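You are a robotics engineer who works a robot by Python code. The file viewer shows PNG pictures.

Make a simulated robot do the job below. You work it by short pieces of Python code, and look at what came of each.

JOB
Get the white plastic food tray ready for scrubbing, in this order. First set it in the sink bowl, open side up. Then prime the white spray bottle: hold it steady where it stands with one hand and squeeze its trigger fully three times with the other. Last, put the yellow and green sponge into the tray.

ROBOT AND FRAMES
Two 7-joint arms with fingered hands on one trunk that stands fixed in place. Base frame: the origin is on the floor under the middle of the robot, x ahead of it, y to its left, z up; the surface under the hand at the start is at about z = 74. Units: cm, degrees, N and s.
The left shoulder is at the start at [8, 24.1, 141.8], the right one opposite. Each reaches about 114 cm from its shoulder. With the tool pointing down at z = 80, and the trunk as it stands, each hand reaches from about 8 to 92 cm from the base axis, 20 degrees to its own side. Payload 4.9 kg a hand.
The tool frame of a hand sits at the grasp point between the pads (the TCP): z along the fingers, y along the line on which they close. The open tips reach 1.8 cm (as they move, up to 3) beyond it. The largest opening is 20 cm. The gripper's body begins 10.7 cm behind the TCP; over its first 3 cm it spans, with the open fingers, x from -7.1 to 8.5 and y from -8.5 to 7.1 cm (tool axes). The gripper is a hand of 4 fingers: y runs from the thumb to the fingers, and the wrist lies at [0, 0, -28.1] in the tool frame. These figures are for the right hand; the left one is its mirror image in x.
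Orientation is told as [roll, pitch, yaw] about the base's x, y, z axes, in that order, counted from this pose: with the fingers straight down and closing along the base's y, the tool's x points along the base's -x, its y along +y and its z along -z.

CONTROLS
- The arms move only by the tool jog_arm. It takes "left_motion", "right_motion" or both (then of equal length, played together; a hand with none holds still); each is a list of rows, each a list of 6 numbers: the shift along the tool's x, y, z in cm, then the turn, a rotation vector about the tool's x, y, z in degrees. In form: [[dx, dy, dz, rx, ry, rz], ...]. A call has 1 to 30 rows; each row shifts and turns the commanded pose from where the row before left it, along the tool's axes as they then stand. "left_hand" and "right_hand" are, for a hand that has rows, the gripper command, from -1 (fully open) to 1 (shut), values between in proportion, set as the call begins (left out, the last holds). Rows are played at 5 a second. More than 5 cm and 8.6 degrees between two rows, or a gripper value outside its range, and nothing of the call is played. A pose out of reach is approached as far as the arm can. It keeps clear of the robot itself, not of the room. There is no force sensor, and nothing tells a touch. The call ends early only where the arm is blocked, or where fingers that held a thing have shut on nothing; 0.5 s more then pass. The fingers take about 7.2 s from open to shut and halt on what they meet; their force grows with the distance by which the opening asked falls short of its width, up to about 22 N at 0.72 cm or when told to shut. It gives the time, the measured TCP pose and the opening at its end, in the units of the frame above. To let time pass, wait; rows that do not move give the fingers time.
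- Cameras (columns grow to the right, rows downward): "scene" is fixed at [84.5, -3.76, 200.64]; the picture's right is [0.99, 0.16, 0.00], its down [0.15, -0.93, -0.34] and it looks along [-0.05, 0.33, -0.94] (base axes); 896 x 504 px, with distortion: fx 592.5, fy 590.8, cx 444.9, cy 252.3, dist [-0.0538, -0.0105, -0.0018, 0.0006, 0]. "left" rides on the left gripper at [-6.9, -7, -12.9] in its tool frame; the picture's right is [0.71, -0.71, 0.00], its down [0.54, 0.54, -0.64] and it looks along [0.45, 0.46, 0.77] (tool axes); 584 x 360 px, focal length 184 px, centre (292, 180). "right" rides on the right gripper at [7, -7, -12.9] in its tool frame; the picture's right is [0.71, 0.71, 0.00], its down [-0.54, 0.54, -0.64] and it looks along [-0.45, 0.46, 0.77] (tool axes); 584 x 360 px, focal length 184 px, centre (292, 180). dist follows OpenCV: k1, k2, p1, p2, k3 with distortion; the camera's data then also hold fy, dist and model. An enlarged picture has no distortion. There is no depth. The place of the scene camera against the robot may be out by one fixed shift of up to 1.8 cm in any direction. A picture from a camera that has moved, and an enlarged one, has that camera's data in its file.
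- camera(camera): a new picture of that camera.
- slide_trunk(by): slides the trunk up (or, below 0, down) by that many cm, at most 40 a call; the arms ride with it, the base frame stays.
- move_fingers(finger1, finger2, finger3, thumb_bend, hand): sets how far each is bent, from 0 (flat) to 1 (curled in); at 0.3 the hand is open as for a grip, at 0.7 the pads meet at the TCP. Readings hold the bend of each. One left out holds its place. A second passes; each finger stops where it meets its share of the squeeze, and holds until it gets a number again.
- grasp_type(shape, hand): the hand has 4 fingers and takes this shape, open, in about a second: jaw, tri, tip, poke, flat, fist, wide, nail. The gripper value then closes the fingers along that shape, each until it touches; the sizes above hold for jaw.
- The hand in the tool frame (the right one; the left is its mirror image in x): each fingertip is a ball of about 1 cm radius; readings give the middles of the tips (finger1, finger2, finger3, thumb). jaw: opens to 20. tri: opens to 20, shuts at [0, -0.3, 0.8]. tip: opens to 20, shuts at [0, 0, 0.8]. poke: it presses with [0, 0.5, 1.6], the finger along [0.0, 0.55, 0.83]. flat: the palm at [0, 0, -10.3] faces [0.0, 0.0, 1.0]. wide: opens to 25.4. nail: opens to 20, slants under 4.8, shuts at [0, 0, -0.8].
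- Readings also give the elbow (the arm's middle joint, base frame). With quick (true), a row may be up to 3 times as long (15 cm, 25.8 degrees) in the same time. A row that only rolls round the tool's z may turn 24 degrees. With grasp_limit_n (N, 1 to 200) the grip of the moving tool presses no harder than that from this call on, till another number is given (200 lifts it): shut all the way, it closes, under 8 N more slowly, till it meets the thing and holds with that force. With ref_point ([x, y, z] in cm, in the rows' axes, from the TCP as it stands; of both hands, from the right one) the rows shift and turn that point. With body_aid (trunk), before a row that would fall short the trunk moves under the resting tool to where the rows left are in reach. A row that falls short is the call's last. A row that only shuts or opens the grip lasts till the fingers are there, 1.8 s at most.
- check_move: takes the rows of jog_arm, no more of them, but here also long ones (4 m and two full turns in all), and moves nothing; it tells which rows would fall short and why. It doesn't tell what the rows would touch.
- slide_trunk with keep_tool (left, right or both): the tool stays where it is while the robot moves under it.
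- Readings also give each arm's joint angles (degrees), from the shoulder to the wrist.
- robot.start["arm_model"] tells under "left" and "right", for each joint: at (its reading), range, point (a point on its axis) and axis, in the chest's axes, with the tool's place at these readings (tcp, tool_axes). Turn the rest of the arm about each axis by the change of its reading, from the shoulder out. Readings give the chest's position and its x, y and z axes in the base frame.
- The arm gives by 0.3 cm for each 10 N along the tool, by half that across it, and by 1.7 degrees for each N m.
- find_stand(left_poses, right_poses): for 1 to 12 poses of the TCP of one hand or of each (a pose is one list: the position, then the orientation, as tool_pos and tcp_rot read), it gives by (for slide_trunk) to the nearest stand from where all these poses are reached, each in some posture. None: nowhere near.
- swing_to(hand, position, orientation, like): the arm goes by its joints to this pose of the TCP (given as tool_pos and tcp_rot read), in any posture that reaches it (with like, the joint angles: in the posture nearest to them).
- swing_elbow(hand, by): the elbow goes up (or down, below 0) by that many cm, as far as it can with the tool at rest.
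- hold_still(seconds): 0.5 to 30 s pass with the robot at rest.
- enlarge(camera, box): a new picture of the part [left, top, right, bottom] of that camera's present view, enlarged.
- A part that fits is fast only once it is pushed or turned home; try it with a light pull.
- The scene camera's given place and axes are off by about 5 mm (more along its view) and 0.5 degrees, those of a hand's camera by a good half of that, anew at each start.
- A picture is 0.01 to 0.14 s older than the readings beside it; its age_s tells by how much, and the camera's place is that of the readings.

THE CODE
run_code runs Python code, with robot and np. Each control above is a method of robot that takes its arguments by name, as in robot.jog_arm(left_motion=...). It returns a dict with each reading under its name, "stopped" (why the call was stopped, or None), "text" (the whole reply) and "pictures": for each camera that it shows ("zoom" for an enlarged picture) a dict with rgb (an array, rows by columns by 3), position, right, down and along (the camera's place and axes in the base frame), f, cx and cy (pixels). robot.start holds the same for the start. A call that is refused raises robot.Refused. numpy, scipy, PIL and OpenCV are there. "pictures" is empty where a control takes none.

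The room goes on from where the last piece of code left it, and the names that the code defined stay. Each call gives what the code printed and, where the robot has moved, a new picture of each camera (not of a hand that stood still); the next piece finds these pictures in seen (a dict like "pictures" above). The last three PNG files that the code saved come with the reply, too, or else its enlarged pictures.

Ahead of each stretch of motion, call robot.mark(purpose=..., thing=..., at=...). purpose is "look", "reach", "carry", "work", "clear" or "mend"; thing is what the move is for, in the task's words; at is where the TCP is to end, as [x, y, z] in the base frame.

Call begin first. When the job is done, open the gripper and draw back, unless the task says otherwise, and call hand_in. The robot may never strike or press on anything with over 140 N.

Request:
begin()

```text
The code runs in /workdir/runs/start0.
time: 0.0
left_tool_pos: [26.32, 71.47, 118.44]
left_tcp_rot: [-0.1, 0.1, -0.1]
left_opening: 19.98
left_shape: jaw
left_bend: [0.3, 0.3, 0.3, 0.3]
left_fingertips: [[-10.98, -0.03, 0.7], [0.01, 11.02, 0.81], [10.98, 0.01, 0.77], [0.02, -11.01, 0.71]]
left_joint angles: [13.1, 91.9, 84.5, 119.3, -94.1, -94.0, -42.7]
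left_elbow: [50.5, 38.12, 143.71]
right_tool_pos: [75.72, 2.76, 116.6]
right_tcp_rot: [-0.1, 0.1, 0.0]
right_opening: 19.98
right_shape: jaw
right_bend: [0.3, 0.3, 0.3, 0.3]
right_fingertips: [[10.91, 0.01, 0.79], [0.01, 10.82, 0.81], [-10.85, 0.06, 0.87], [0.02, -10.96, 0.77]]
right_joint angles: [8.5, 70.3, -56.4, 77.6, 60.4, -115.7, -33.8]
right_elbow: [51.09, -26.91, 129.17]
trunk travel left (down, up): [-43.6, 40.4]
chest position: [0.71, 0.38, 141.87]
chest axes: [[1.0, 0.0, -0.0049], [0.0, 1.0, -0.0019], [0.0049, 0.0019, 1.0]]
at 0 s; pictures: scene, right, left
```

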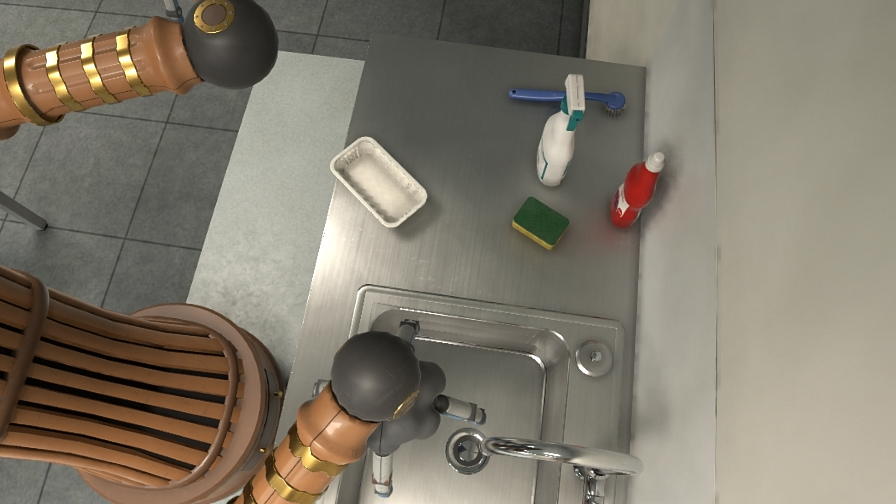

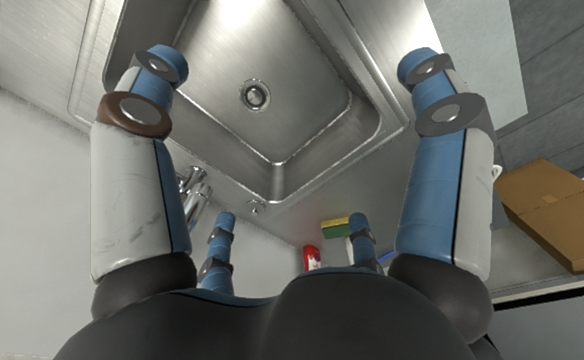

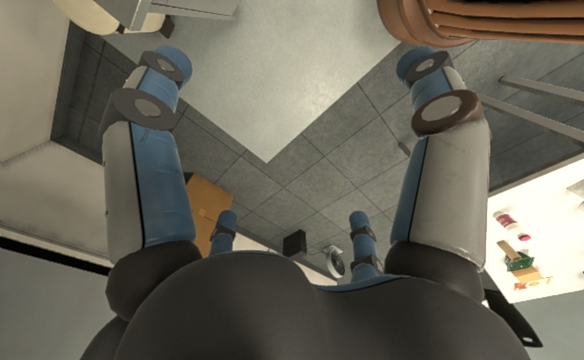

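```python
import json
from PIL import Image
print({k:(v if k not in('pictures',) else None) for k,v in robot.start.items()})
for k,p in robot.start['pictures'].items():
    print(k,{a:b for a,b in p.items() if a!='rgb'})
Z={}
for n,b in dict(bottle=[490,60,660,200],tray=[310,120,450,240],sponge=[490,170,660,270]).items():
    r=robot.enlarge(camera='scene',box=b); Z[n]=r['pictures']['zoom']
    print(n,{a:b for a,b in Z[n].items() if a!='rgb'},Z[n]['rgb'].shape)
```

```text
{'stopped': None, 'text': 'time: 0.0\nleft_tool_pos: [26.32, 71.47, 118.44]\nleft_tcp_rot: [-0.1, 0.1, -0.1]\nleft_opening: 19.98\nleft_shape: jaw\nleft_bend: [0.3, 0.3, 0.3, 0.3]\nleft_fingertips: [[-10.98, -0.03, 0.7], [0.01, 11.02, 0.81], [10.98, 0.01, 0.77], [0.02, -11.01, 0.71]]\nleft_joint angles: [13.1, 91.9, 84.5, 119.3, -94.1, -94.0, -42.7]\nleft_elbow: [50.5, 38.12, 143.71]\nright_tool_pos: [75.72, 2.76, 116.6]\nright_tcp_rot: [-0.1, 0.1, 0.0]\nright_opening: 19.98\nright_shape: jaw\nright_bend: [0.3, 0.3, 0.3, 0.3]\nright_fingertips: [[10.91, 0.01, 0.79], [0.01, 10.82, 0.81], [-10.85, 0.06, 0.87], [0.02, -10.96, 0.77]]\nright_joint angles: [8.5, 70.3, -56.4, 77.6, 60.4, -115.7, -33.8]\nright_elbow: [51.09, -26.91, 129.17]\ntrunk travel left (down, up): [-43.6, 40.4]\nchest position: [0.71, 0.38, 141.87]\nchest axes: [[1.0, 0.0, -0.0049], [0.0, 1.0, -0.0019], [0.0049, 0.0019, 1.0]]', 'time': 0.0, 'left_tool_pos': [26.32, 71.47, 118.44], 'left_tcp_rot': [-0.1, 0.1, -0.1], 'left_opening': 19.98, 'left_shape': 'jaw', 'left_bend': [0.3, 0.3, 0.3, 0.3], 'left_fingertips': [[-10.98, -0.03, 0.7], [0.01, 11.02, 0.81], [10.98, 0.01, 0.77], [0.02, -11.01, 0.71]], 'left_joint angles': [13.1, 91.9, 84.5, 119.3, -94.1, -94.0, -42.7], 'left_elbow': [50.5, 38.12, 143.71], 'right_tool_pos': [75.72, 2.76, 116.6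], 'right_tcp_rot': [-0.1, 0.1, 0.0], 'right_opening': 19.98, 'right_shape': 'jaw', 'right_bend': [0.3, 0.3, 0.3, 0.3], 'right_fingertips': [[10.91, 0.01, 0.79], [0.01, 10.82, 0.81], [-10.85, 0.06, 0.87], [0.02, -10.96, 0.77]], 'right_joint angles': [8.5, 70.3, -56.4, 77.6, 60.4, -115.7, -33.8], 'right_elbow': [51.09, -26.91, 129.17], 'trunk travel left (down, up)': [-43.6, 40.4], 'chest position': [0.71, 0.38, 141.87], 'chest axes': [[1.0, 0.0, -0.0049], [0.0, 1.0, -0.0019], [0.0049, 0.0019, 1.0]], 'pictures': None, 'arm_model': {'left': {'at': [13.12, 91.87, 84.51, 119.32, -94.12, -93.98, -42.66], 'range': [[-107.0, 107.0], [-66.0, 124.0], [-147.0, 147.0], [2.0, 147.0], [-164.0, 164.0], [-115.0, 115.0], [-172.0, 172.0]], 'point': [[7.24, 23.81, 11.13], [7.3, 23.83, 0.1], [20.35, 26.87, 0.6], [49.87, 37.98, 2.19], [43.98, 50.45, 3.39], [24.99, 71.04, 5.22], [25.05, 71.06, -1.78]], 'axis': [[-0.0049, -0.0019, 1.0], [0.227, -0.9739, -0.0007], [-0.9732, -0.2268, -0.0379], [-0.0148, -0.1024, 0.9946], [0.6766, -0.7335, -0.0654], [0.7354, 0.6776, 0.0085], [-0.009, -0.0028, 1.0]], 'slides': [False, False, False, False, False, False, False], 'tcp': [25.24, 71.11, -22.85], 'tool_axes': [[-1.0, 0.0, -0.009], [0.0, 1.0, 0.0028], [0.009, 0.0028, -1.0]]}, 'right': {'at': [8.45, 70.26, -56.44, 77.61, 60.43, -115.65, -33.8], 'range': [[-107.0, 107.0], [-66.0, 124.0], [-147.0, 147.0], [2.0, 147.0], [-164.0, 164.0], [-115.0, 115.0], [-172.0, 172.0]], 'point': [[7.24, -24.38, 11.04], [7.3, -24.36, 0.01], [19.81, -26.21, -4.47], [50.27, -27.22, -12.74], [60.34, -18.61, -8.74], [74.31, 2.38, 3.59], [74.38, 2.4, -3.41]], 'axis': [[0.0049, 0.0019, -1.0], [-0.147, -0.9891, -0.0026], [0.9327, -0.1377, -0.3334], [0.1933, -0.5896, 0.7842], [0.4977, 0.7478, 0.4395], [0.8308, -0.5565, 0.0061], [0.0091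, 0.0027, -1.0]], 'slides': [False, False, False, False, False, False, False], 'tcp': [74.57, 2.46, -24.48], 'tool_axes': [[-1.0, 0.0002, -0.0091], [0.0002, 1.0, 0.0027], [0.0091, 0.0027, -1.0]]}}}
scene {'position': array([ 84.5 ,  -3.76, 200.64]), 'right': array([0.9874, 0.1583, 0.    ]), 'down': array([ 0.149 , -0.9294, -0.3376]), 'along': array([-0.0534,  0.3333, -0.9413]), 'f': 592.5, 'cx': 444.9, 'cy': 252.3, 'fy': 590.8, 'dist': array([-0.0538, -0.0105, -0.0018,  0.0006,  0.    ]), 'model': 'radial', 'age_s': 0.095}
right {'position': array([ 68.93,  -3.96, 129.58]), 'right': array([-0.7064,  0.7078,  0.    ]), 'down': array([0.5424, 0.5414, 0.6424]), 'along': array([ 0.4546,  0.4538, -0.7664]), 'f': 184.2, 'cx': 292.0, 'cy': 180.0, 'age_s': 0.027}
left {'position': array([ 33.57,  64.64, 131.35]), 'right': array([-7.059e-01, -7.083e-01, -6.000e-04]), 'down': array([-0.5423,  0.54  ,  0.6437]), 'along': array([-0.4556,  0.4547, -0.7653]), 'f': 184.2, 'cx': 292.0, 'cy': 180.0, 'age_s': 0.044}
bottle {'position': array([ 84.5 ,  -3.76, 200.64]), 'right': array([0.9874, 0.1583, 0.    ]), 'down': array([ 0.149 , -0.9294, -0.3376]), 'along': array([-0.0534,  0.3333, -0.9413]), 'f': 2103.3, 'cx': -18.3, 'cy': 691.8, 'age_s': 0.095} (506, 896, 3)
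tray {'position': array([ 84.5 ,  -3.76, 200.64]), 'right': array([0.9874, 0.1583, 0.    ]), 'down': array([ 0.149 , -0.9294, -0.3376]), 'along': array([-0.0534,  0.3333, -0.9413]), 'f': 2476.7, 'cx': 720.8, 'cy': 556.9, 'age_s': 0.095} (506, 896, 3)
sponge {'position': array([ 84.5 ,  -3.76, 200.64]), 'right': array([0.9874, 0.1583, 0.    ]), 'down': array([ 0.149 , -0.9294, -0.3376]), 'along': array([-0.0534,  0.3333, -0.9413]), 'f': 2965.3, 'cx': -207.1, 'cy': 415.2, 'age_s': 0.095} (506, 896, 3)
at 0 s; pictures: 002_zoom.png, 003_zoom.png, 004_zoom.png
```

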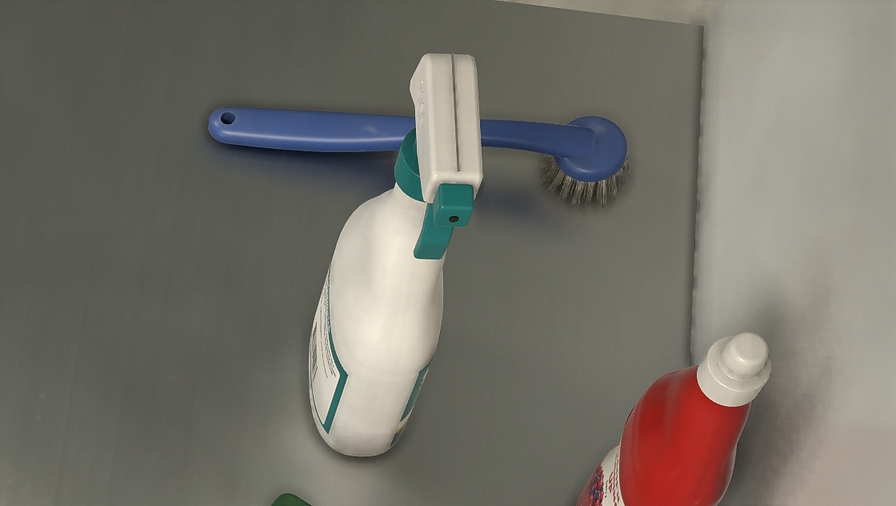

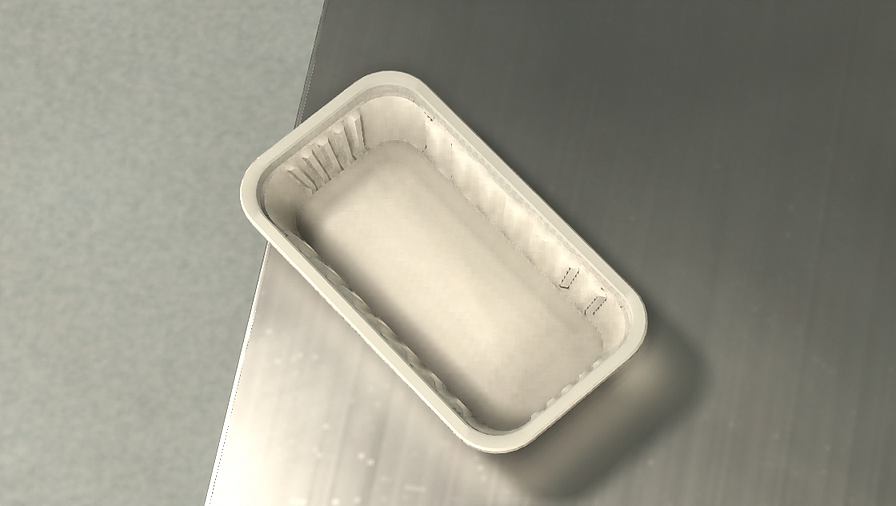

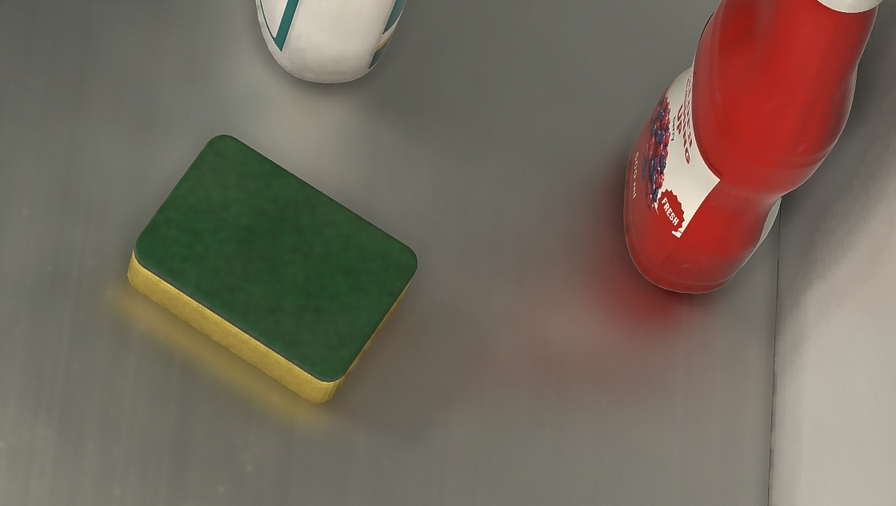

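```python
import cv2
from scipy.spatial.transform import Rotation as Rot
def ray(p,u,v):
    if 'dist' in p and p.get('dist') is not None:
        K=np.array([[p['f'],0,p['cx']],[0,p.get('fy',p['f']),p['cy']],[0,0,1]])
        x,y=cv2.undistortPoints(np.array([[[u,v]]],float),K,np.array(p['dist'],float))[0,0]
    else:
        x=(u-p['cx'])/p['f']; y=(v-p['cy'])/p['f']
    d=np.array(p['along'])+x*np.array(p['right'])+y*np.array(p['down'])
    return np.array(p['position'],float),d/np.linalg.norm(d)
def onz(p,u,v,z):
    o,d=ray(p,u,v); return o+d*(z-o[2])/d[2]
def proj(p,X):
    X=np.atleast_2d(np.array(X,float))-np.array(p['position'])
    c=np.stack([X@np.array(p['right']),X@np.array(p['down']),X@np.array(p['along'])],1)
    if 'dist' in p and p.get('dist') is not None:
        K=np.array([[p['f'],0,p['cx']],[0,p.get('fy',p['f']),p['cy']],[0,0,1]])
        return cv2.projectPoints(c,np.zeros(3),np.zeros(3),K,np.array(p['dist'],float))[0][:,0]
    return np.stack([p['cx']+p['f']*c[:,0]/c[:,2],p['cy']+p['f']*c[:,1]/c[:,2]],1)
def tri(*obs):
    A=np.zeros((3,3));b=np.zeros(3);R=[]
    for p,u,v in obs:
        o,d=ray(p,u,v);M=np.eye(3)-np.outer(d,d);A+=M;b+=M@o;R.append((o,M))
    X=np.linalg.solve(A,b)
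    return X.round(2),[round(float(np.linalg.norm(M@(X-o))),2) for o,M in R]
np.set_printoptions(suppress=True,precision=2,linewidth=150)
def zoom(cam,box,name=None):
    r=robot.enlarge(camera=cam,box=box); z=r['pictures']['zoom']
    if name: Z[name]=z
    return z
S0=robot.start['pictures']
print(tri((S0['scene'],467,451),(S0['right'],254,95)))
zoom('scene',[330,270,660,504],'sink')
zoom('right',[290,190,410,280],'r_sponge')
zoom('right',[100,0,440,230],'r_sink')
```

```text
(array([88.74, -0.72, 69.44]), [0.04, 0.04])
at 0 s; pictures: 005_zoom.png, 006_zoom.png, 007_zoom.png
```

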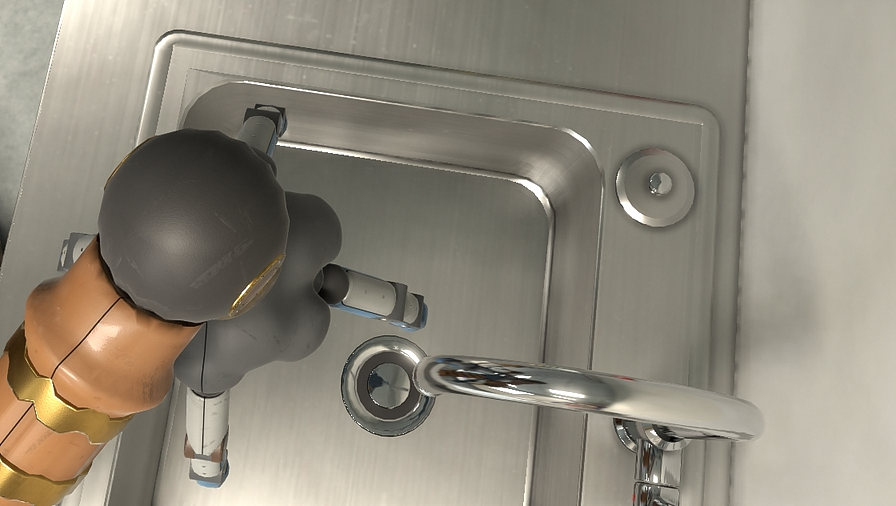

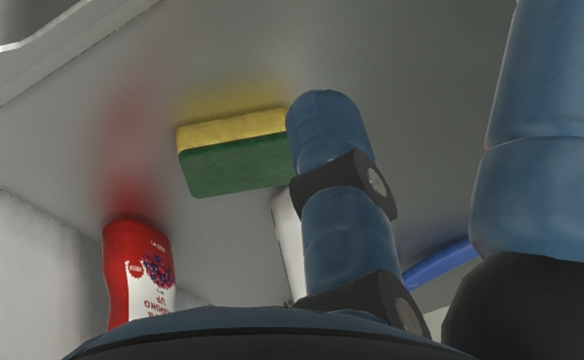

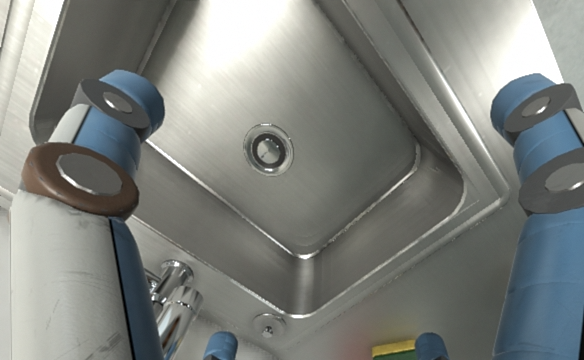

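```python
print('knob',tri((Z['sink'],660,184),(Z['r_sink'],269,329)))
print('knob base',tri((Z['sink'],655,188),(Z['r_sink'],269,325)))
print('rimcorner',tri((Z['sink'],161,34),(Z['r_sink'],508,203)))
print('drain',tri((Z['sink'],388,386),(Z['r_sink'],268,150)))
print('C',tri((Z['sponge'],333,381),(Z['r_sponge'],179,152)))
print('Cb',tri((Z['sponge'],322,404),(Z['r_sponge'],178,127)))
print('B',tri((Z['sponge'],417,258),(Z['r_sponge'],192,197)))
print('bowl corner bottom far',tri((Z['sink'],540,190),(Z['r_sink'],304,256)))
print('bowl corner top far',tri((Z['sink'],588,143),(Z['r_sink'],300,317)))
for z in (88,90,92):
    print(z,'counter edge',onz(S0['scene'],368,45,z),onz(S0['scene'],290,380,z),onz(S0['right'],425,0,z),onz(S0['right'],447,45,z), 'wall',onz(S0['scene'],645,68,z),onz(S0['scene'],632,400,z))
```

```text
knob (array([109.25,  19.41,  90.71]), [0.26, 0.26])
knob base (array([109.02,  19.12,  89.97]), [0.23, 0.23])
rimcorner (array([63.63, 25.01, 93.29]), [0.04, 0.04])
drain (array([88.87, -0.57, 69.26]), [0.21, 0.21])
C (array([98.64, 39.3 , 92.85]), [0.27, 0.27])
Cb (array([98.56, 39.36, 90.31]), [0.39, 0.39])
B (array([101.41,  44.59,  93.49]), [0.13, 0.13])
bowl corner bottom far (array([101.49,  20.68,  71.49]), [0.08, 0.08])
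bowl corner top far (array([102.82,  22.16,  89.88]), [0.18, 0.18])
88 counter edge [52.29 84.02 88.  ] [53.3   6.12 88.  ] [51.47  9.04 88.  ] [50.87 17.97 88.  ] wall [116.41  87.97  88.  ] [117.31  12.57  88.  ]
90 counter edge [52.86 82.46 90.  ] [53.86  5.94 90.  ] [52.31  8.41 90.  ] [51.74 16.92 90.  ] wall [115.85  86.34  90.  ] [116.73  12.28  90.  ]
92 counter edge [53.43 80.9  92.  ] [54.41  5.76 92.  ] [53.15  7.79 92.  ] [52.61 15.86 92.  ] wall [115.28  84.71  92.  ] [116.14  11.99  92.  ]
at 0 s; pictures: none, as the robot has not moved
```

```python
def ortho(p,z,x0,x1,y0,y1,s=8):
    xs=np.arange(x0,x1,1/s);ys=np.arange(y1,y0,-1/s)
    X,Y=np.meshgrid(xs,ys);P=np.stack([X.ravel(),Y.ravel(),np.full(X.size,z)],1)
    uv=proj(p,P).reshape(*X.shape,2).astype(np.float32)
    im=cv2.remap(np.ascontiguousarray(p['rgb']),uv[...,0],uv[...,1],cv2.INTER_LINEAR)
    for x in range(int(np.ceil(x0/10)*10),x1,10):
        cv2.line(im,(int((x-x0)*s),0),(int((x-x0)*s),im.shape[0]),(255,255,0),1);cv2.putText(im,str(x),(int((x-x0)*s)+2,12),0,0.4,(255,0,0),1)
    for y in range(int(np.ceil(y0/10)*10),y1,10):
        cv2.line(im,(0,int((y1-y)*s)),(im.shape[1],int((y1-y)*s)),(255,255,0),1);cv2.putText(im,str(y),(2,int((y1-y)*s)-2),0,0.4,(255,0,0),1)
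    return im
a=ortho(S0['scene'],90,40,125,-30,90,7);b=ortho(S0['right'],90,40,125,-30,90,7)
Image.fromarray(np.hstack([a,b])).save('ortho.png')
z=zoom('scene',[545,68,605,138],'head');Image.fromarray(z['rgb']).save('head.png')
z=zoom('scene',[520,100,600,195],'body');Image.fromarray(z['rgb']).save('body.png')
```

```text
at 0 s; pictures: ortho.png, head.png, body.png
```

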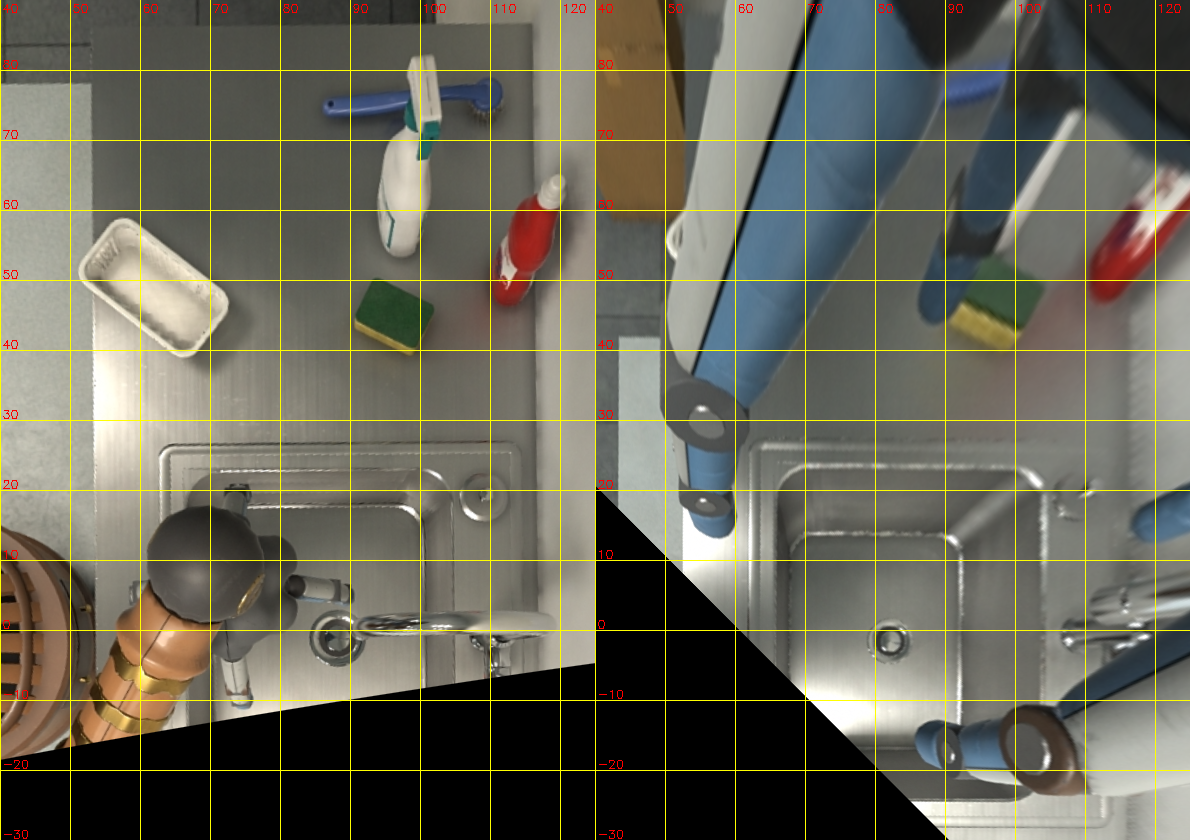

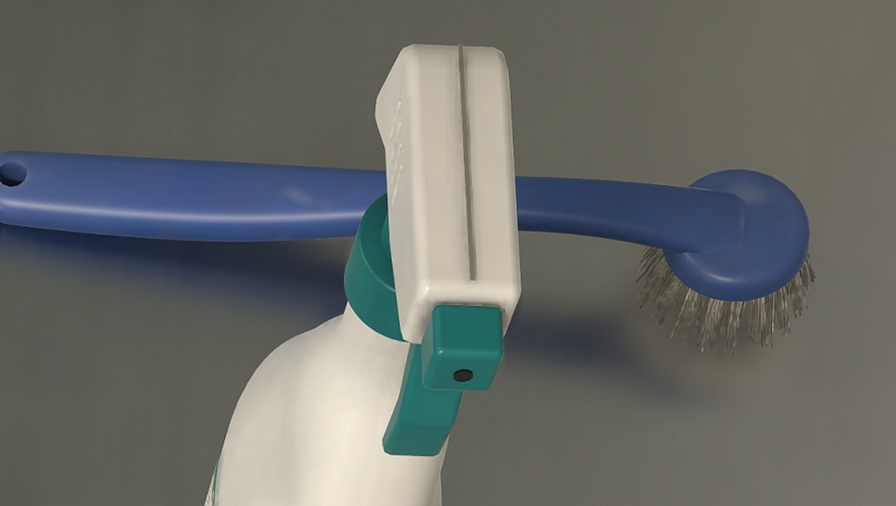

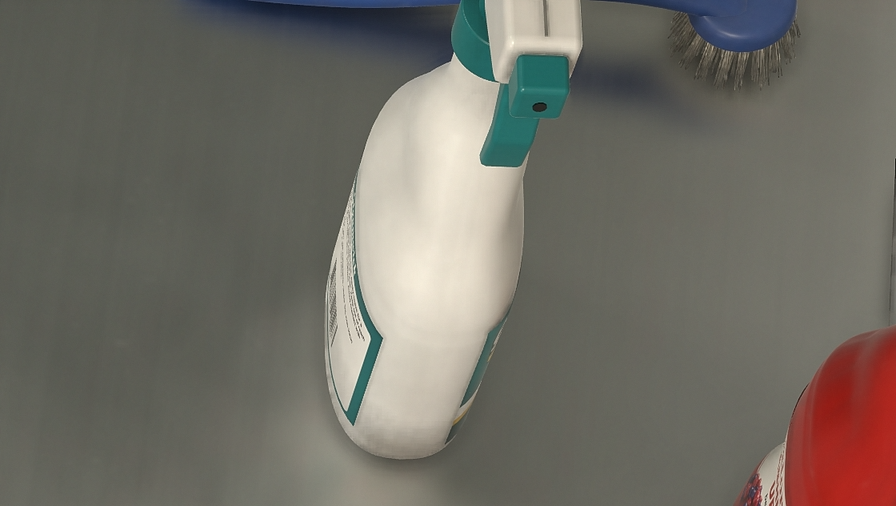

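```python
R0=np.diag([-1.,1,-1])
def Rm(rpy): return Rot.from_euler('xyz',rpy,degrees=True).as_matrix()@R0
def rpy(R): return Rot.from_matrix(R@R0.T).as_euler('xyz',degrees=True)
st=robot.start
def tips(st,h): return np.array(st[h+'_tool_pos'])+np.array(st[h+'_fingertips'])@Rm(st[h+'_tcp_rot']).T
z=zoom('scene',[300,310,510,504],'rh')
im=z['rgb'].copy()
for X,uv in zip(tips(st,'right'),proj(z,tips(st,'right'))):
    cv2.circle(im,tuple(int(a) for a in uv),int(z['f']/np.linalg.norm(X-z['position'])),(255,0,0),1)
Image.fromarray(im).resize((1792,1012)).save('cal.png')
def frame(zdir,ydir):
    z=np.array(zdir,float);z/=np.linalg.norm(z);y=np.array(ydir,float);y-=z*(y@z);y/=np.linalg.norm(y);return np.stack([np.cross(y,z),y,z],1)
sh=np.array([8,-24.])
d=np.array([89.9,79.7]);d/=np.linalg.norm(d)
for L in (110,112,113,114,115,116,118,120):
    p=sh+L*d
    try:
        r=robot.find_stand(right_poses=[[p[0],p[1],108]+list(rpy(frame([d[0],d[1],0],[0,0,1])))])
        print(L,p,r['text'])
    except Exception as e: print(L,e)
for zz in (104,106,108,110,112,114,116,118):
    print(zz,'trigtip',onz(Z['head'],410,455,zz),'nozzle',onz(Z['head'],463,375,zz),'seam',onz(Z['head'],473,280,zz),onz(Z['head'],461,47,zz))
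for zz in (89,90,91,92): print(zz,onz(Z['body'],400,459,zz))
```

```text
110 [90.31 48.97] by: None
112 [91.81 50.3 ] by: None
113 [92.56 50.96] by: None
114 [93.3  51.63] by: None
115 [94.05 52.29] by: None
116 [94.8  52.95] by: None
118 [96.3  54.28] by: None
120 [97.79 55.61] by: None
104 trigtip [ 98.36  58.12 104.  ] nozzle [ 99.54  60.77 104.  ] seam [ 99.56  63.76 104.  ] [ 98.62  71.15 104.  ]
106 trigtip [ 98.08  56.83 106.  ] nozzle [ 99.23  59.44 106.  ] seam [ 99.25  62.36 106.  ] [ 98.33  69.6  106.  ]
108 trigtip [ 97.79  55.55 108.  ] nozzle [ 98.92  58.1  108.  ] seam [ 98.94  60.96 108.  ] [ 98.03  68.05 108.  ]
110 trigtip [ 97.5   54.27 110.  ] nozzle [ 98.61  56.77 110.  ] seam [ 98.62  59.57 110.  ] [ 97.74  66.5  110.  ]
112 trigtip [ 97.22  52.99 112.  ] nozzle [ 98.3   55.43 112.  ] seam [ 98.31  58.17 112.  ] [ 97.45  64.95 112.  ]
114 trigtip [ 96.93  51.71 114.  ] nozzle [ 97.98  54.1  114.  ] seam [ 98.    56.77 114.  ] [ 97.16  63.4  114.  ]
116 trigtip [ 96.64  50.43 116.  ] nozzle [ 97.67  52.76 116.  ] seam [ 97.69  55.37 116.  ] [ 96.87  61.85 116.  ]
118 trigtip [ 96.36  49.15 118.  ] nozzle [ 97.36  51.43 118.  ] seam [ 97.38  53.98 118.  ] [ 96.57  60.3  118.  ]
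89 [97.77 53.79 89.  ]
90 [97.65 53.27 90.  ]
91 [97.53 52.76 91.  ]
92 [97.41 52.24 92.  ]
at 0 s; pictures: scene, cal.png
```

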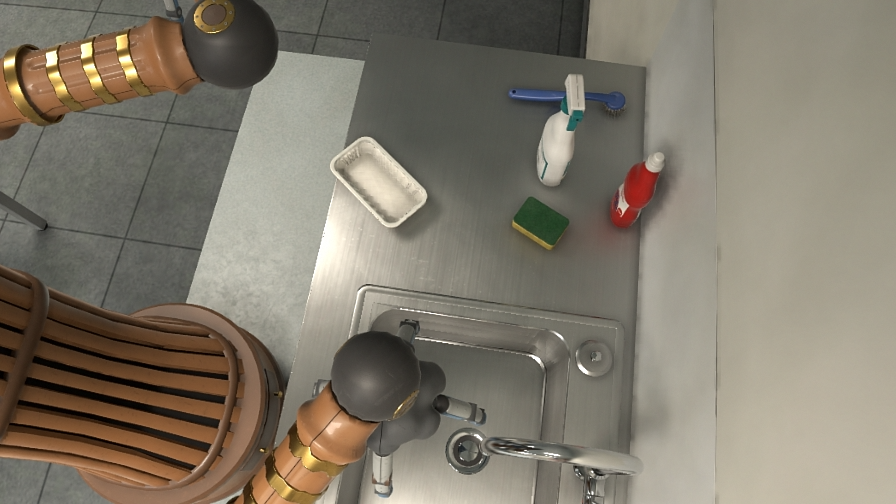

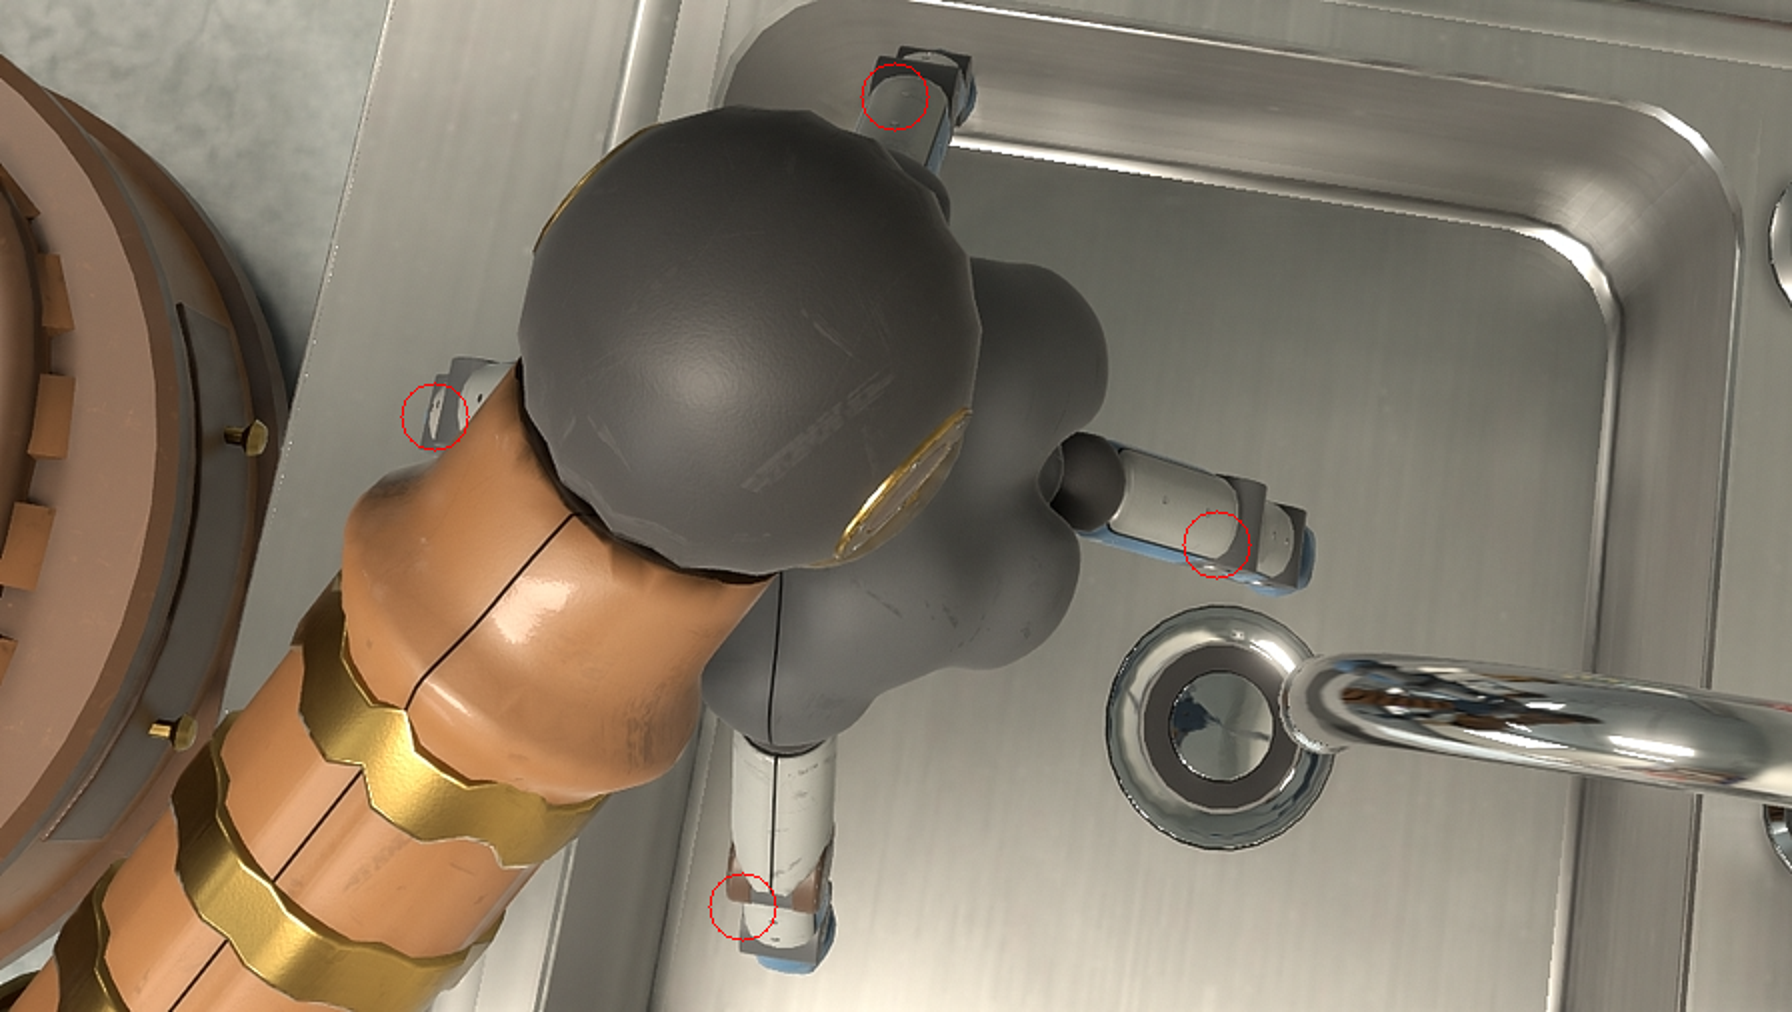

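```python
AM=robot.start['arm_model']
def fk(h,q,chest=None,axes=None,full=False):
    m=AM[h];R=np.eye(3);t=np.zeros(3);pts=[]
    for i in range(7):
        a=np.array(m['axis'][i]);a=a/np.linalg.norm(a);p=np.array(m['point'][i])
        pts.append(R@p+t)
        Ri=Rot.from_rotvec(a*np.radians(q[i]-m['at'][i])).as_matrix()
        t=R@(p-Ri@p)+t;R=R@Ri
    P=R@np.array(m['tcp'])+t;T=R@np.array(m['tool_axes']).T
    c=np.array(st['chest position'] if chest is None else chest);C=np.array(st['chest axes'] if axes is None else axes).T
    if full: return c+C@P,C@T,c+np.array(pts)@C.T
    return c+C@P,C@T
for h in('left','right'): print(fk(h,st[h+'_joint angles'],full=True),st[h+'_tool_pos'])
for q4 in (2,5,10,15,20,25,30,40):
    q=[0,90,0,q4,0,0,0];P,T,pts=fk('right',q,full=True);print(q4,np.linalg.norm(pts[5]-pts[1]),np.linalg.norm(P-pts[5]),pts[3],pts[5],T[:,1],T[:,2])
for L in (95,100,104,106,108,110,112):
  out=[]
  for yd in ([0,0,1],[0,0,-1],[-d[1],d[0],0],[d[1],-d[0],0]):
    p=sh+L*d
    r=robot.find_stand(right_poses=[[p[0],p[1],108]+list(rpy(frame([d[0],d[1],0],yd)))])
    out.append(r['text'])
  print(L,out)
```

```text
(array([ 25.89,  71.46, 118.78]), array([[-1.  ,  0.  ,  0.01],
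       [ 0.  ,  1.  ,  0.  ],
       [-0.01,  0.  , -1.  ]]), array([[  8.  ,  24.21, 152.92],
       [  8.01,  24.21, 141.89],
       [ 21.06,  27.25, 142.33],
       [ 50.59,  38.35, 143.77],
       [ 44.72,  50.82, 144.97],
       [ 25.75,  71.43, 146.86],
       [ 25.78,  71.44, 139.86]])) [26.32, 71.47, 118.44]
(array([ 75.21,   2.7 , 117.08]), array([[-1.,  0.,  0.],
       [ 0.,  1.,  0.],
       [-0.,  0., -1.]]), array([[  8.  , -23.98, 152.92],
       [  8.01, -23.98, 141.89],
       [ 20.5 , -25.85, 137.36],
       [ 50.92, -26.9 , 128.97],
       [ 61.02, -18.3 , 132.91],
       [ 75.07,   2.69, 145.16],
       [ 75.11,   2.69, 138.15]])) [75.72, 2.76, 116.6]
2 86.12890581298345 28.071655631532376 [ 52.73 -23.98 146.03] [ 94.13 -23.99 143.33] [-0.03  0.    1.  ] [1.   0.   0.03]
5 86.2769983426169 28.07165595649248 [ 52.73 -23.98 146.03] [ 94.21 -23.99 145.5 ] [-0.09  0.    1.  ] [1.   0.   0.09]
10 86.39259618689104 28.071657102337895 [ 52.73 -23.98 146.03] [ 94.1  -23.99 149.12] [-0.17  0.    0.98] [0.98 0.   0.17]
15 86.34400081265274 28.071658971335623 [ 52.73 -23.98 146.03] [ 93.67 -23.98 152.71] [-0.26  0.    0.97] [0.97 0.   0.26]
20 86.13130514697174 28.07166150669688 [ 52.73 -23.98 146.03] [ 92.94 -23.98 156.26] [-0.34  0.    0.94] [0.94 0.   0.34]
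25 85.75491597592196 28.07166463138578 [ 52.73 -23.98 146.03] [ 91.89 -23.98 159.72] [-0.42  0.    0.91] [0.91 0.   0.42]
30 85.2155532115372 28.071668250459933 [ 52.73 -23.98 146.03] [ 90.55 -23.98 163.08] [-0.5   0.    0.87] [0.87 0.   0.5 ]
40 83.65234385034972 28.07167652022748 [ 52.73 -23.98 146.03] [ 87.01 -23.98 169.39] [-0.64  0.    0.77] [0.77 0.   0.64]
solution.py:74: UserWarning: Gimbal lock detected. Setting third angle to zero since it is not possible to uniquely determine all angles.
95 ['by: -20.0', 'by: -20.0', 'by: -20.0', 'by: -20.0']
100 ['by: -30.0', 'by: -30.0', 'by: -30.0', 'by: -30.0']
104 ['by: -30.0', 'by: -30.0', 'by: -30.0', 'by: -30.0']
106 ['by: -30.0', 'by: -30.0', 'by: -30.0', 'by: -30.0']
108 ['by: -30.0', 'by: -30.0', 'by: -30.0', 'by: -30.0']
110 ['by: None', 'by: None', 'by: None', 'by: None']
112 ['by: None', 'by: None', 'by: None', 'by: None']
at 0 s; pictures: scene
```

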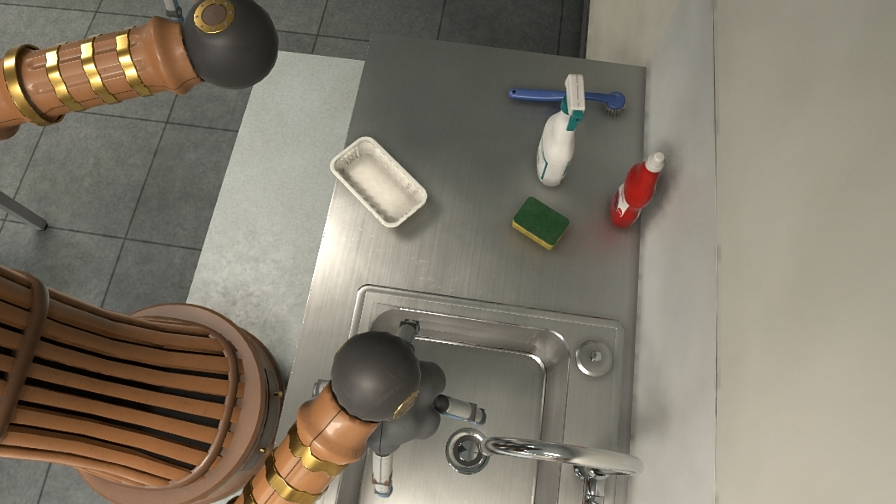

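```python
import warnings; warnings.filterwarnings('ignore')
def pose(st,h): return np.array(st[h+'_tool_pos'],float),Rm(st[h+'_tcp_rot'])
def to_rows(P0,T0,poses):
    rows=[];P,T=P0,T0
    for Pn,Tn in poses:
        rows.append([float(a) for a in list(T.T@(Pn-P))+list(Rot.from_matrix(T.T@Tn).as_rotvec(degrees=True))]);P,T=Pn,Tn
    return rows
def interp(P0,T0,P1,T1,n=None,ds=4.,da=7.5):
    rv=Rot.from_matrix(T1@T0.T).as_rotvec()
    if n is None: n=max(1,int(np.ceil(max(np.linalg.norm(P1-P0)/ds,np.degrees(np.linalg.norm(rv))/da))))
    return [(P0+(P1-P0)*s,Rot.from_rotvec(rv*s).as_matrix()@T0) for s in np.arange(1,n+1)/n]
P0,T0=pose(st,'right')
d3=np.array([d[0],d[1],0]);SH=np.array([8,-24,141.5])
Tt=frame(d3,[-d[1],d[0],0])
ps=interp(P0,T0,SH+100*d3,Tt,n=4)+[(SH+L*d3,Tt) for L in (104,108,110,111,112,113,113.5,114,114.5,115,116)]
r=robot.check_move(right_motion=to_rows(P0,T0,ps));print(r)
```

```text
{'stopped': None, 'text': 'right hand would fall short: row 14, 15 (row 14: the arm is stretched; short by 0.4 cm and 0.0 degrees; no clear posture reaches the last pose from here; with body_aid the robot looks for a place from which the rows are in reach)\nright fingertips at the last pose, as now bent (base frame): [[95.2, 53.5, 130.8], [88.0, 61.6, 141.7], [95.2, 53.4, 152.6], [102.5, 45.2, 141.7]]', 'right hand would fall short': 'row 14, 15 (row 14: the arm is stretched; short by 0.4 cm and 0.0 degrees; no clear posture reaches the last pose from here; with body_aid the robot looks for a place from which the rows are in reach)', 'right fingertips at the last pose, as now bent (base frame)': [[95.2, 53.5, 130.8], [88.0, 61.6, 141.7], [95.2, 53.4, 152.6], [102.5, 45.2, 141.7]], 'pictures': {}}
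at 0 s; pictures: scene
```

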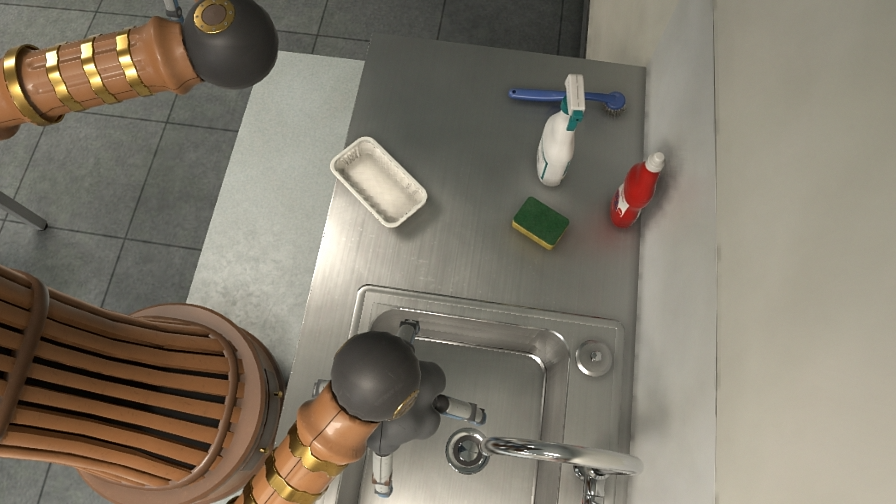

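```python
zoom('right',[465,140,545,240],'r_tray')
zoom('right',[150,150,260,250],'r_faucet')
zoom('scene',[140,0,300,100],'lw')
```

```text
at 0 s; pictures: 051_zoom.png, 052_zoom.png, 053_zoom.png
```

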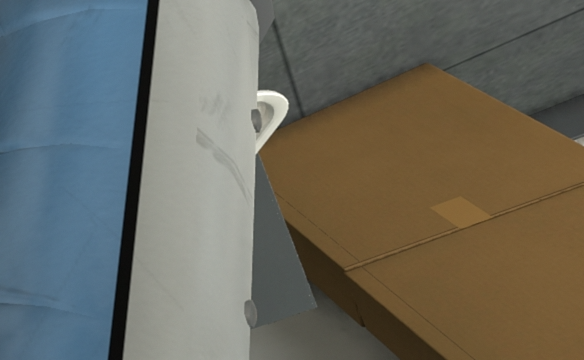

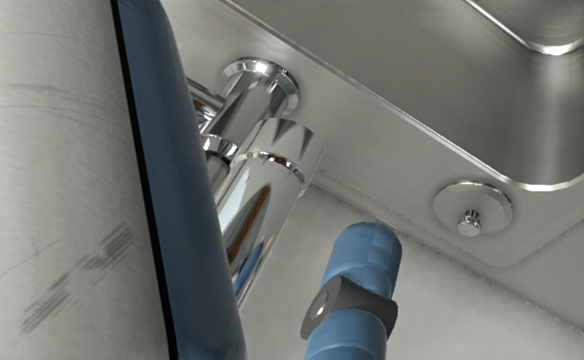

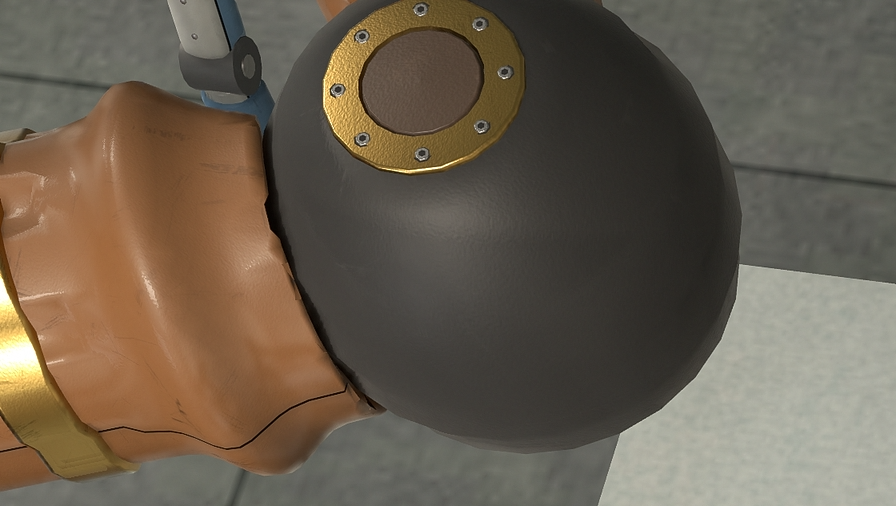

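```python
from scipy.optimize import least_squares
def adj(p,x):
    q=dict(p);R=Rot.from_rotvec(np.radians(x[3:6])).as_matrix()
    q['position']=np.array(p['position'])+x[:3]
    for k in('right','down','along'): q[k]=R@np.array(p[k])
    return q
tp=tips(st,'right')
known=[(Z['rh'],375,170.5,np.array([75.72,2.76,144.7]),0.2),(Z['rh'],639,279,tp[2],0.2),(Z['rh'],397.5,467.5,tp[3],0.2),(Z['lw'],505,212,np.array(st['left_elbow']),0.3)]
pairs=[((Z['sink'],660,184),(Z['r_faucet'],469,228)),((Z['sink'],655,188),(Z['r_faucet'],473,207)),((Z['sink'],388,386),(Z['r_sink'],268.5,150)),((Z['sponge'],333,381),(Z['r_sponge'],179,152)),((Z['sponge'],322,404),(Z['r_sponge'],178,127)),((Z['sponge'],417,258),(Z['r_sponge'],192,197)),((S0['scene'],372,35),(Z['r_tray'],316,306))]
def res(x):
    r=list(x[:3]/1.2)+list(x[3:]/0.4)
    for p,u,v,X,s in known:
        o,dd=ray(adj(p,x),u,v);r+=list(np.cross(dd,X-o)/s)
    for a,b in pairs:
        o1,d1=ray(adj(a[0],x),a[1],a[2]);o2,d2=ray(*b);n=np.cross(d1,d2);r.append((o1-o2)@n/np.linalg.norm(n)/0.4)
    return np.array(r)
s=least_squares(res,np.zeros(6));XS=s.x;print(XS,res(XS))
for a,b in pairs: print(tri((adj(a[0],XS),a[1],a[2]),b))
print('tray corner',tri((adj(Z['tray'],XS),241,190),(Z['r_tray'],288,100)))
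print('spout',tri((adj(Z['sink'],XS),432,377),(Z['r_faucet'],290,140)))
for zz in (94,95,96,97):
    p=adj(Z['tray'],XS)
    e=[onz(p,*uv,zz) for uv in [(425,83),(635,290),(262,234),(467,440),(262,155),(360,78),(535,440),(635,352)]]
    e=np.array(e)[:,:2];u=(e[1]-e[0])+(e[3]-e[2]);u/=np.linalg.norm(u);n=np.array([-u[1],u[0]])
    a=e@u;b=e@n
    c=u*(a[4:].mean())+n*(b[:4].mean())
    print(zz,c,np.degrees(np.arctan2(u[1],u[0])),'L',a[6:].mean()-a[4:6].mean(),'W',b[:2].mean()-b[2:4].mean())
for zz in (108,110,112,114,116,118):
    p=adj(Z['head'],XS);t=onz(p,410,455,zz)
    print(zz,'trigtip',t,np.linalg.norm(t[:2]-sh).round(1),'nozzle',onz(p,463,375,zz),'seam',onz(p,473,280,zz),onz(p,461,47,zz))
for zz in (89,90,91,92): print(zz,onz(adj(Z['body'],XS),400,459,zz))
```

```text
[-1.71 -0.03 -1.16  0.12 -0.15 -0.39] [-1.43 -0.03 -0.96  0.3  -0.37 -0.98 -0.15 -0.94 -0.09  0.21  1.02  0.09  0.92  0.14 -0.09 -0.36  1.64  1.44 -0.08 -0.15  0.34 -0.57  0.03 -1.2
 -1.25]
(array([107.09,  18.28,  94.02]), [0.02, 0.02])
(array([107.26,  18.37,  91.58]), [0.03, 0.03])
(array([87.33, -0.63, 73.67]), [0.07, 0.07])
(array([97.48, 38.26, 94.  ]), [0.11, 0.11])
(array([97.4 , 38.32, 91.53]), [0.01, 0.01])
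(array([100.23,  43.47,  94.55]), [0.24, 0.24])
(array([53.56, 83.04, 92.34]), [0.25, 0.25])
tray corner (array([52.31, 48.24, 95.09]), [0.16, 0.16])
spout (array([ 88.78,  -0.55, 111.71]), [0.08, 0.08])
94 [62.01 46.83] -37.97290691852563 L 19.963879335980167 W 10.910552255959914
95 [62.21 46.35] -37.97290691852565 L 19.77461931926942 W 10.807118886746707
96 [62.41 45.87] -37.97290691852564 L 19.58535930255865 W 10.703685517533486
97 [62.6  45.39] -37.972906918525666 L 19.39609928584789 W 10.600252148320266
108 trigtip [ 96.57  54.99 108.  ] 118.7 nozzle [ 97.7   57.51 108.  ] seam [ 97.74  60.34 108.  ] [ 96.9   67.37 108.  ]
110 trigtip [ 96.27  53.7  110.  ] 117.6 nozzle [ 97.38  56.17 110.  ] seam [ 97.41  58.94 110.  ] [ 96.59  65.81 110.  ]
112 trigtip [ 95.97  52.42 112.  ] 116.5 nozzle [ 97.05  54.83 112.  ] seam [ 97.09  57.54 112.  ] [ 96.28  64.25 112.  ]
114 trigtip [ 95.66  51.13 114.  ] 115.5 nozzle [ 96.73  53.49 114.  ] seam [ 96.76  56.13 114.  ] [ 95.97  62.7  114.  ]
116 trigtip [ 95.36  49.85 116.  ] 114.4 nozzle [ 96.4   52.15 116.  ] seam [ 96.43  54.73 116.  ] [ 95.67  61.14 116.  ]
118 trigtip [ 95.06  48.56 118.  ] 113.3 nozzle [ 96.07  50.81 118.  ] seam [ 96.11  53.33 118.  ] [ 95.36  59.59 118.  ]
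89 [96.61 53.38 89.  ]
90 [96.48 52.86 90.  ]
91 [96.36 52.35 91.  ]
92 [96.23 51.83 92.  ]
at 0 s; pictures: none, as the robot has not moved
```

```python
sc=adj(S0['scene'],XS)
a=ortho(sc,74,55,115,-30,35,7);b=ortho(S0['right'],74,55,115,-30,35,7)
c=ortho(sc,91.5,55,115,-30,35,7);e=ortho(S0['right'],91.5,55,115,-30,35,7)
Image.fromarray(np.vstack([np.hstack([a,b]),np.hstack([c,e])])).save('ortho.png')
P0,T0=pose(st,'left')
Tg=Rm([0,0,-38])
ps=interp(P0,T0,np.array([62.4,45.9,106]),Tg,n=4)+[(np.array([62.4,45.9,95.8]),Tg),(np.array([62.4,45.9,103]),Tg),(np.array([80,9,103]),Rm([0,0,-30])),(np.array([80,9,78]),Rm([0,0,-30]))]
print(robot.check_move(left_motion=to_rows(P0,T0,ps))['text'])
```

```text
left hand would fall short: row 7, 8 (row 7: the arm would meet the other arm; short by 7.9 cm and 2.0 degrees; another posture of the arm reaches the last pose; with body_aid the robot looks for a place from which the rows are in reach)
left fingertips at the last pose, as now bent (base frame): [[89.7, 3.6, 77.3], [85.6, 18.6, 77.3], [70.6, 14.6, 77.3], [74.7, -0.4, 77.3]]
at 0 s; pictures: scene, ortho.png
```

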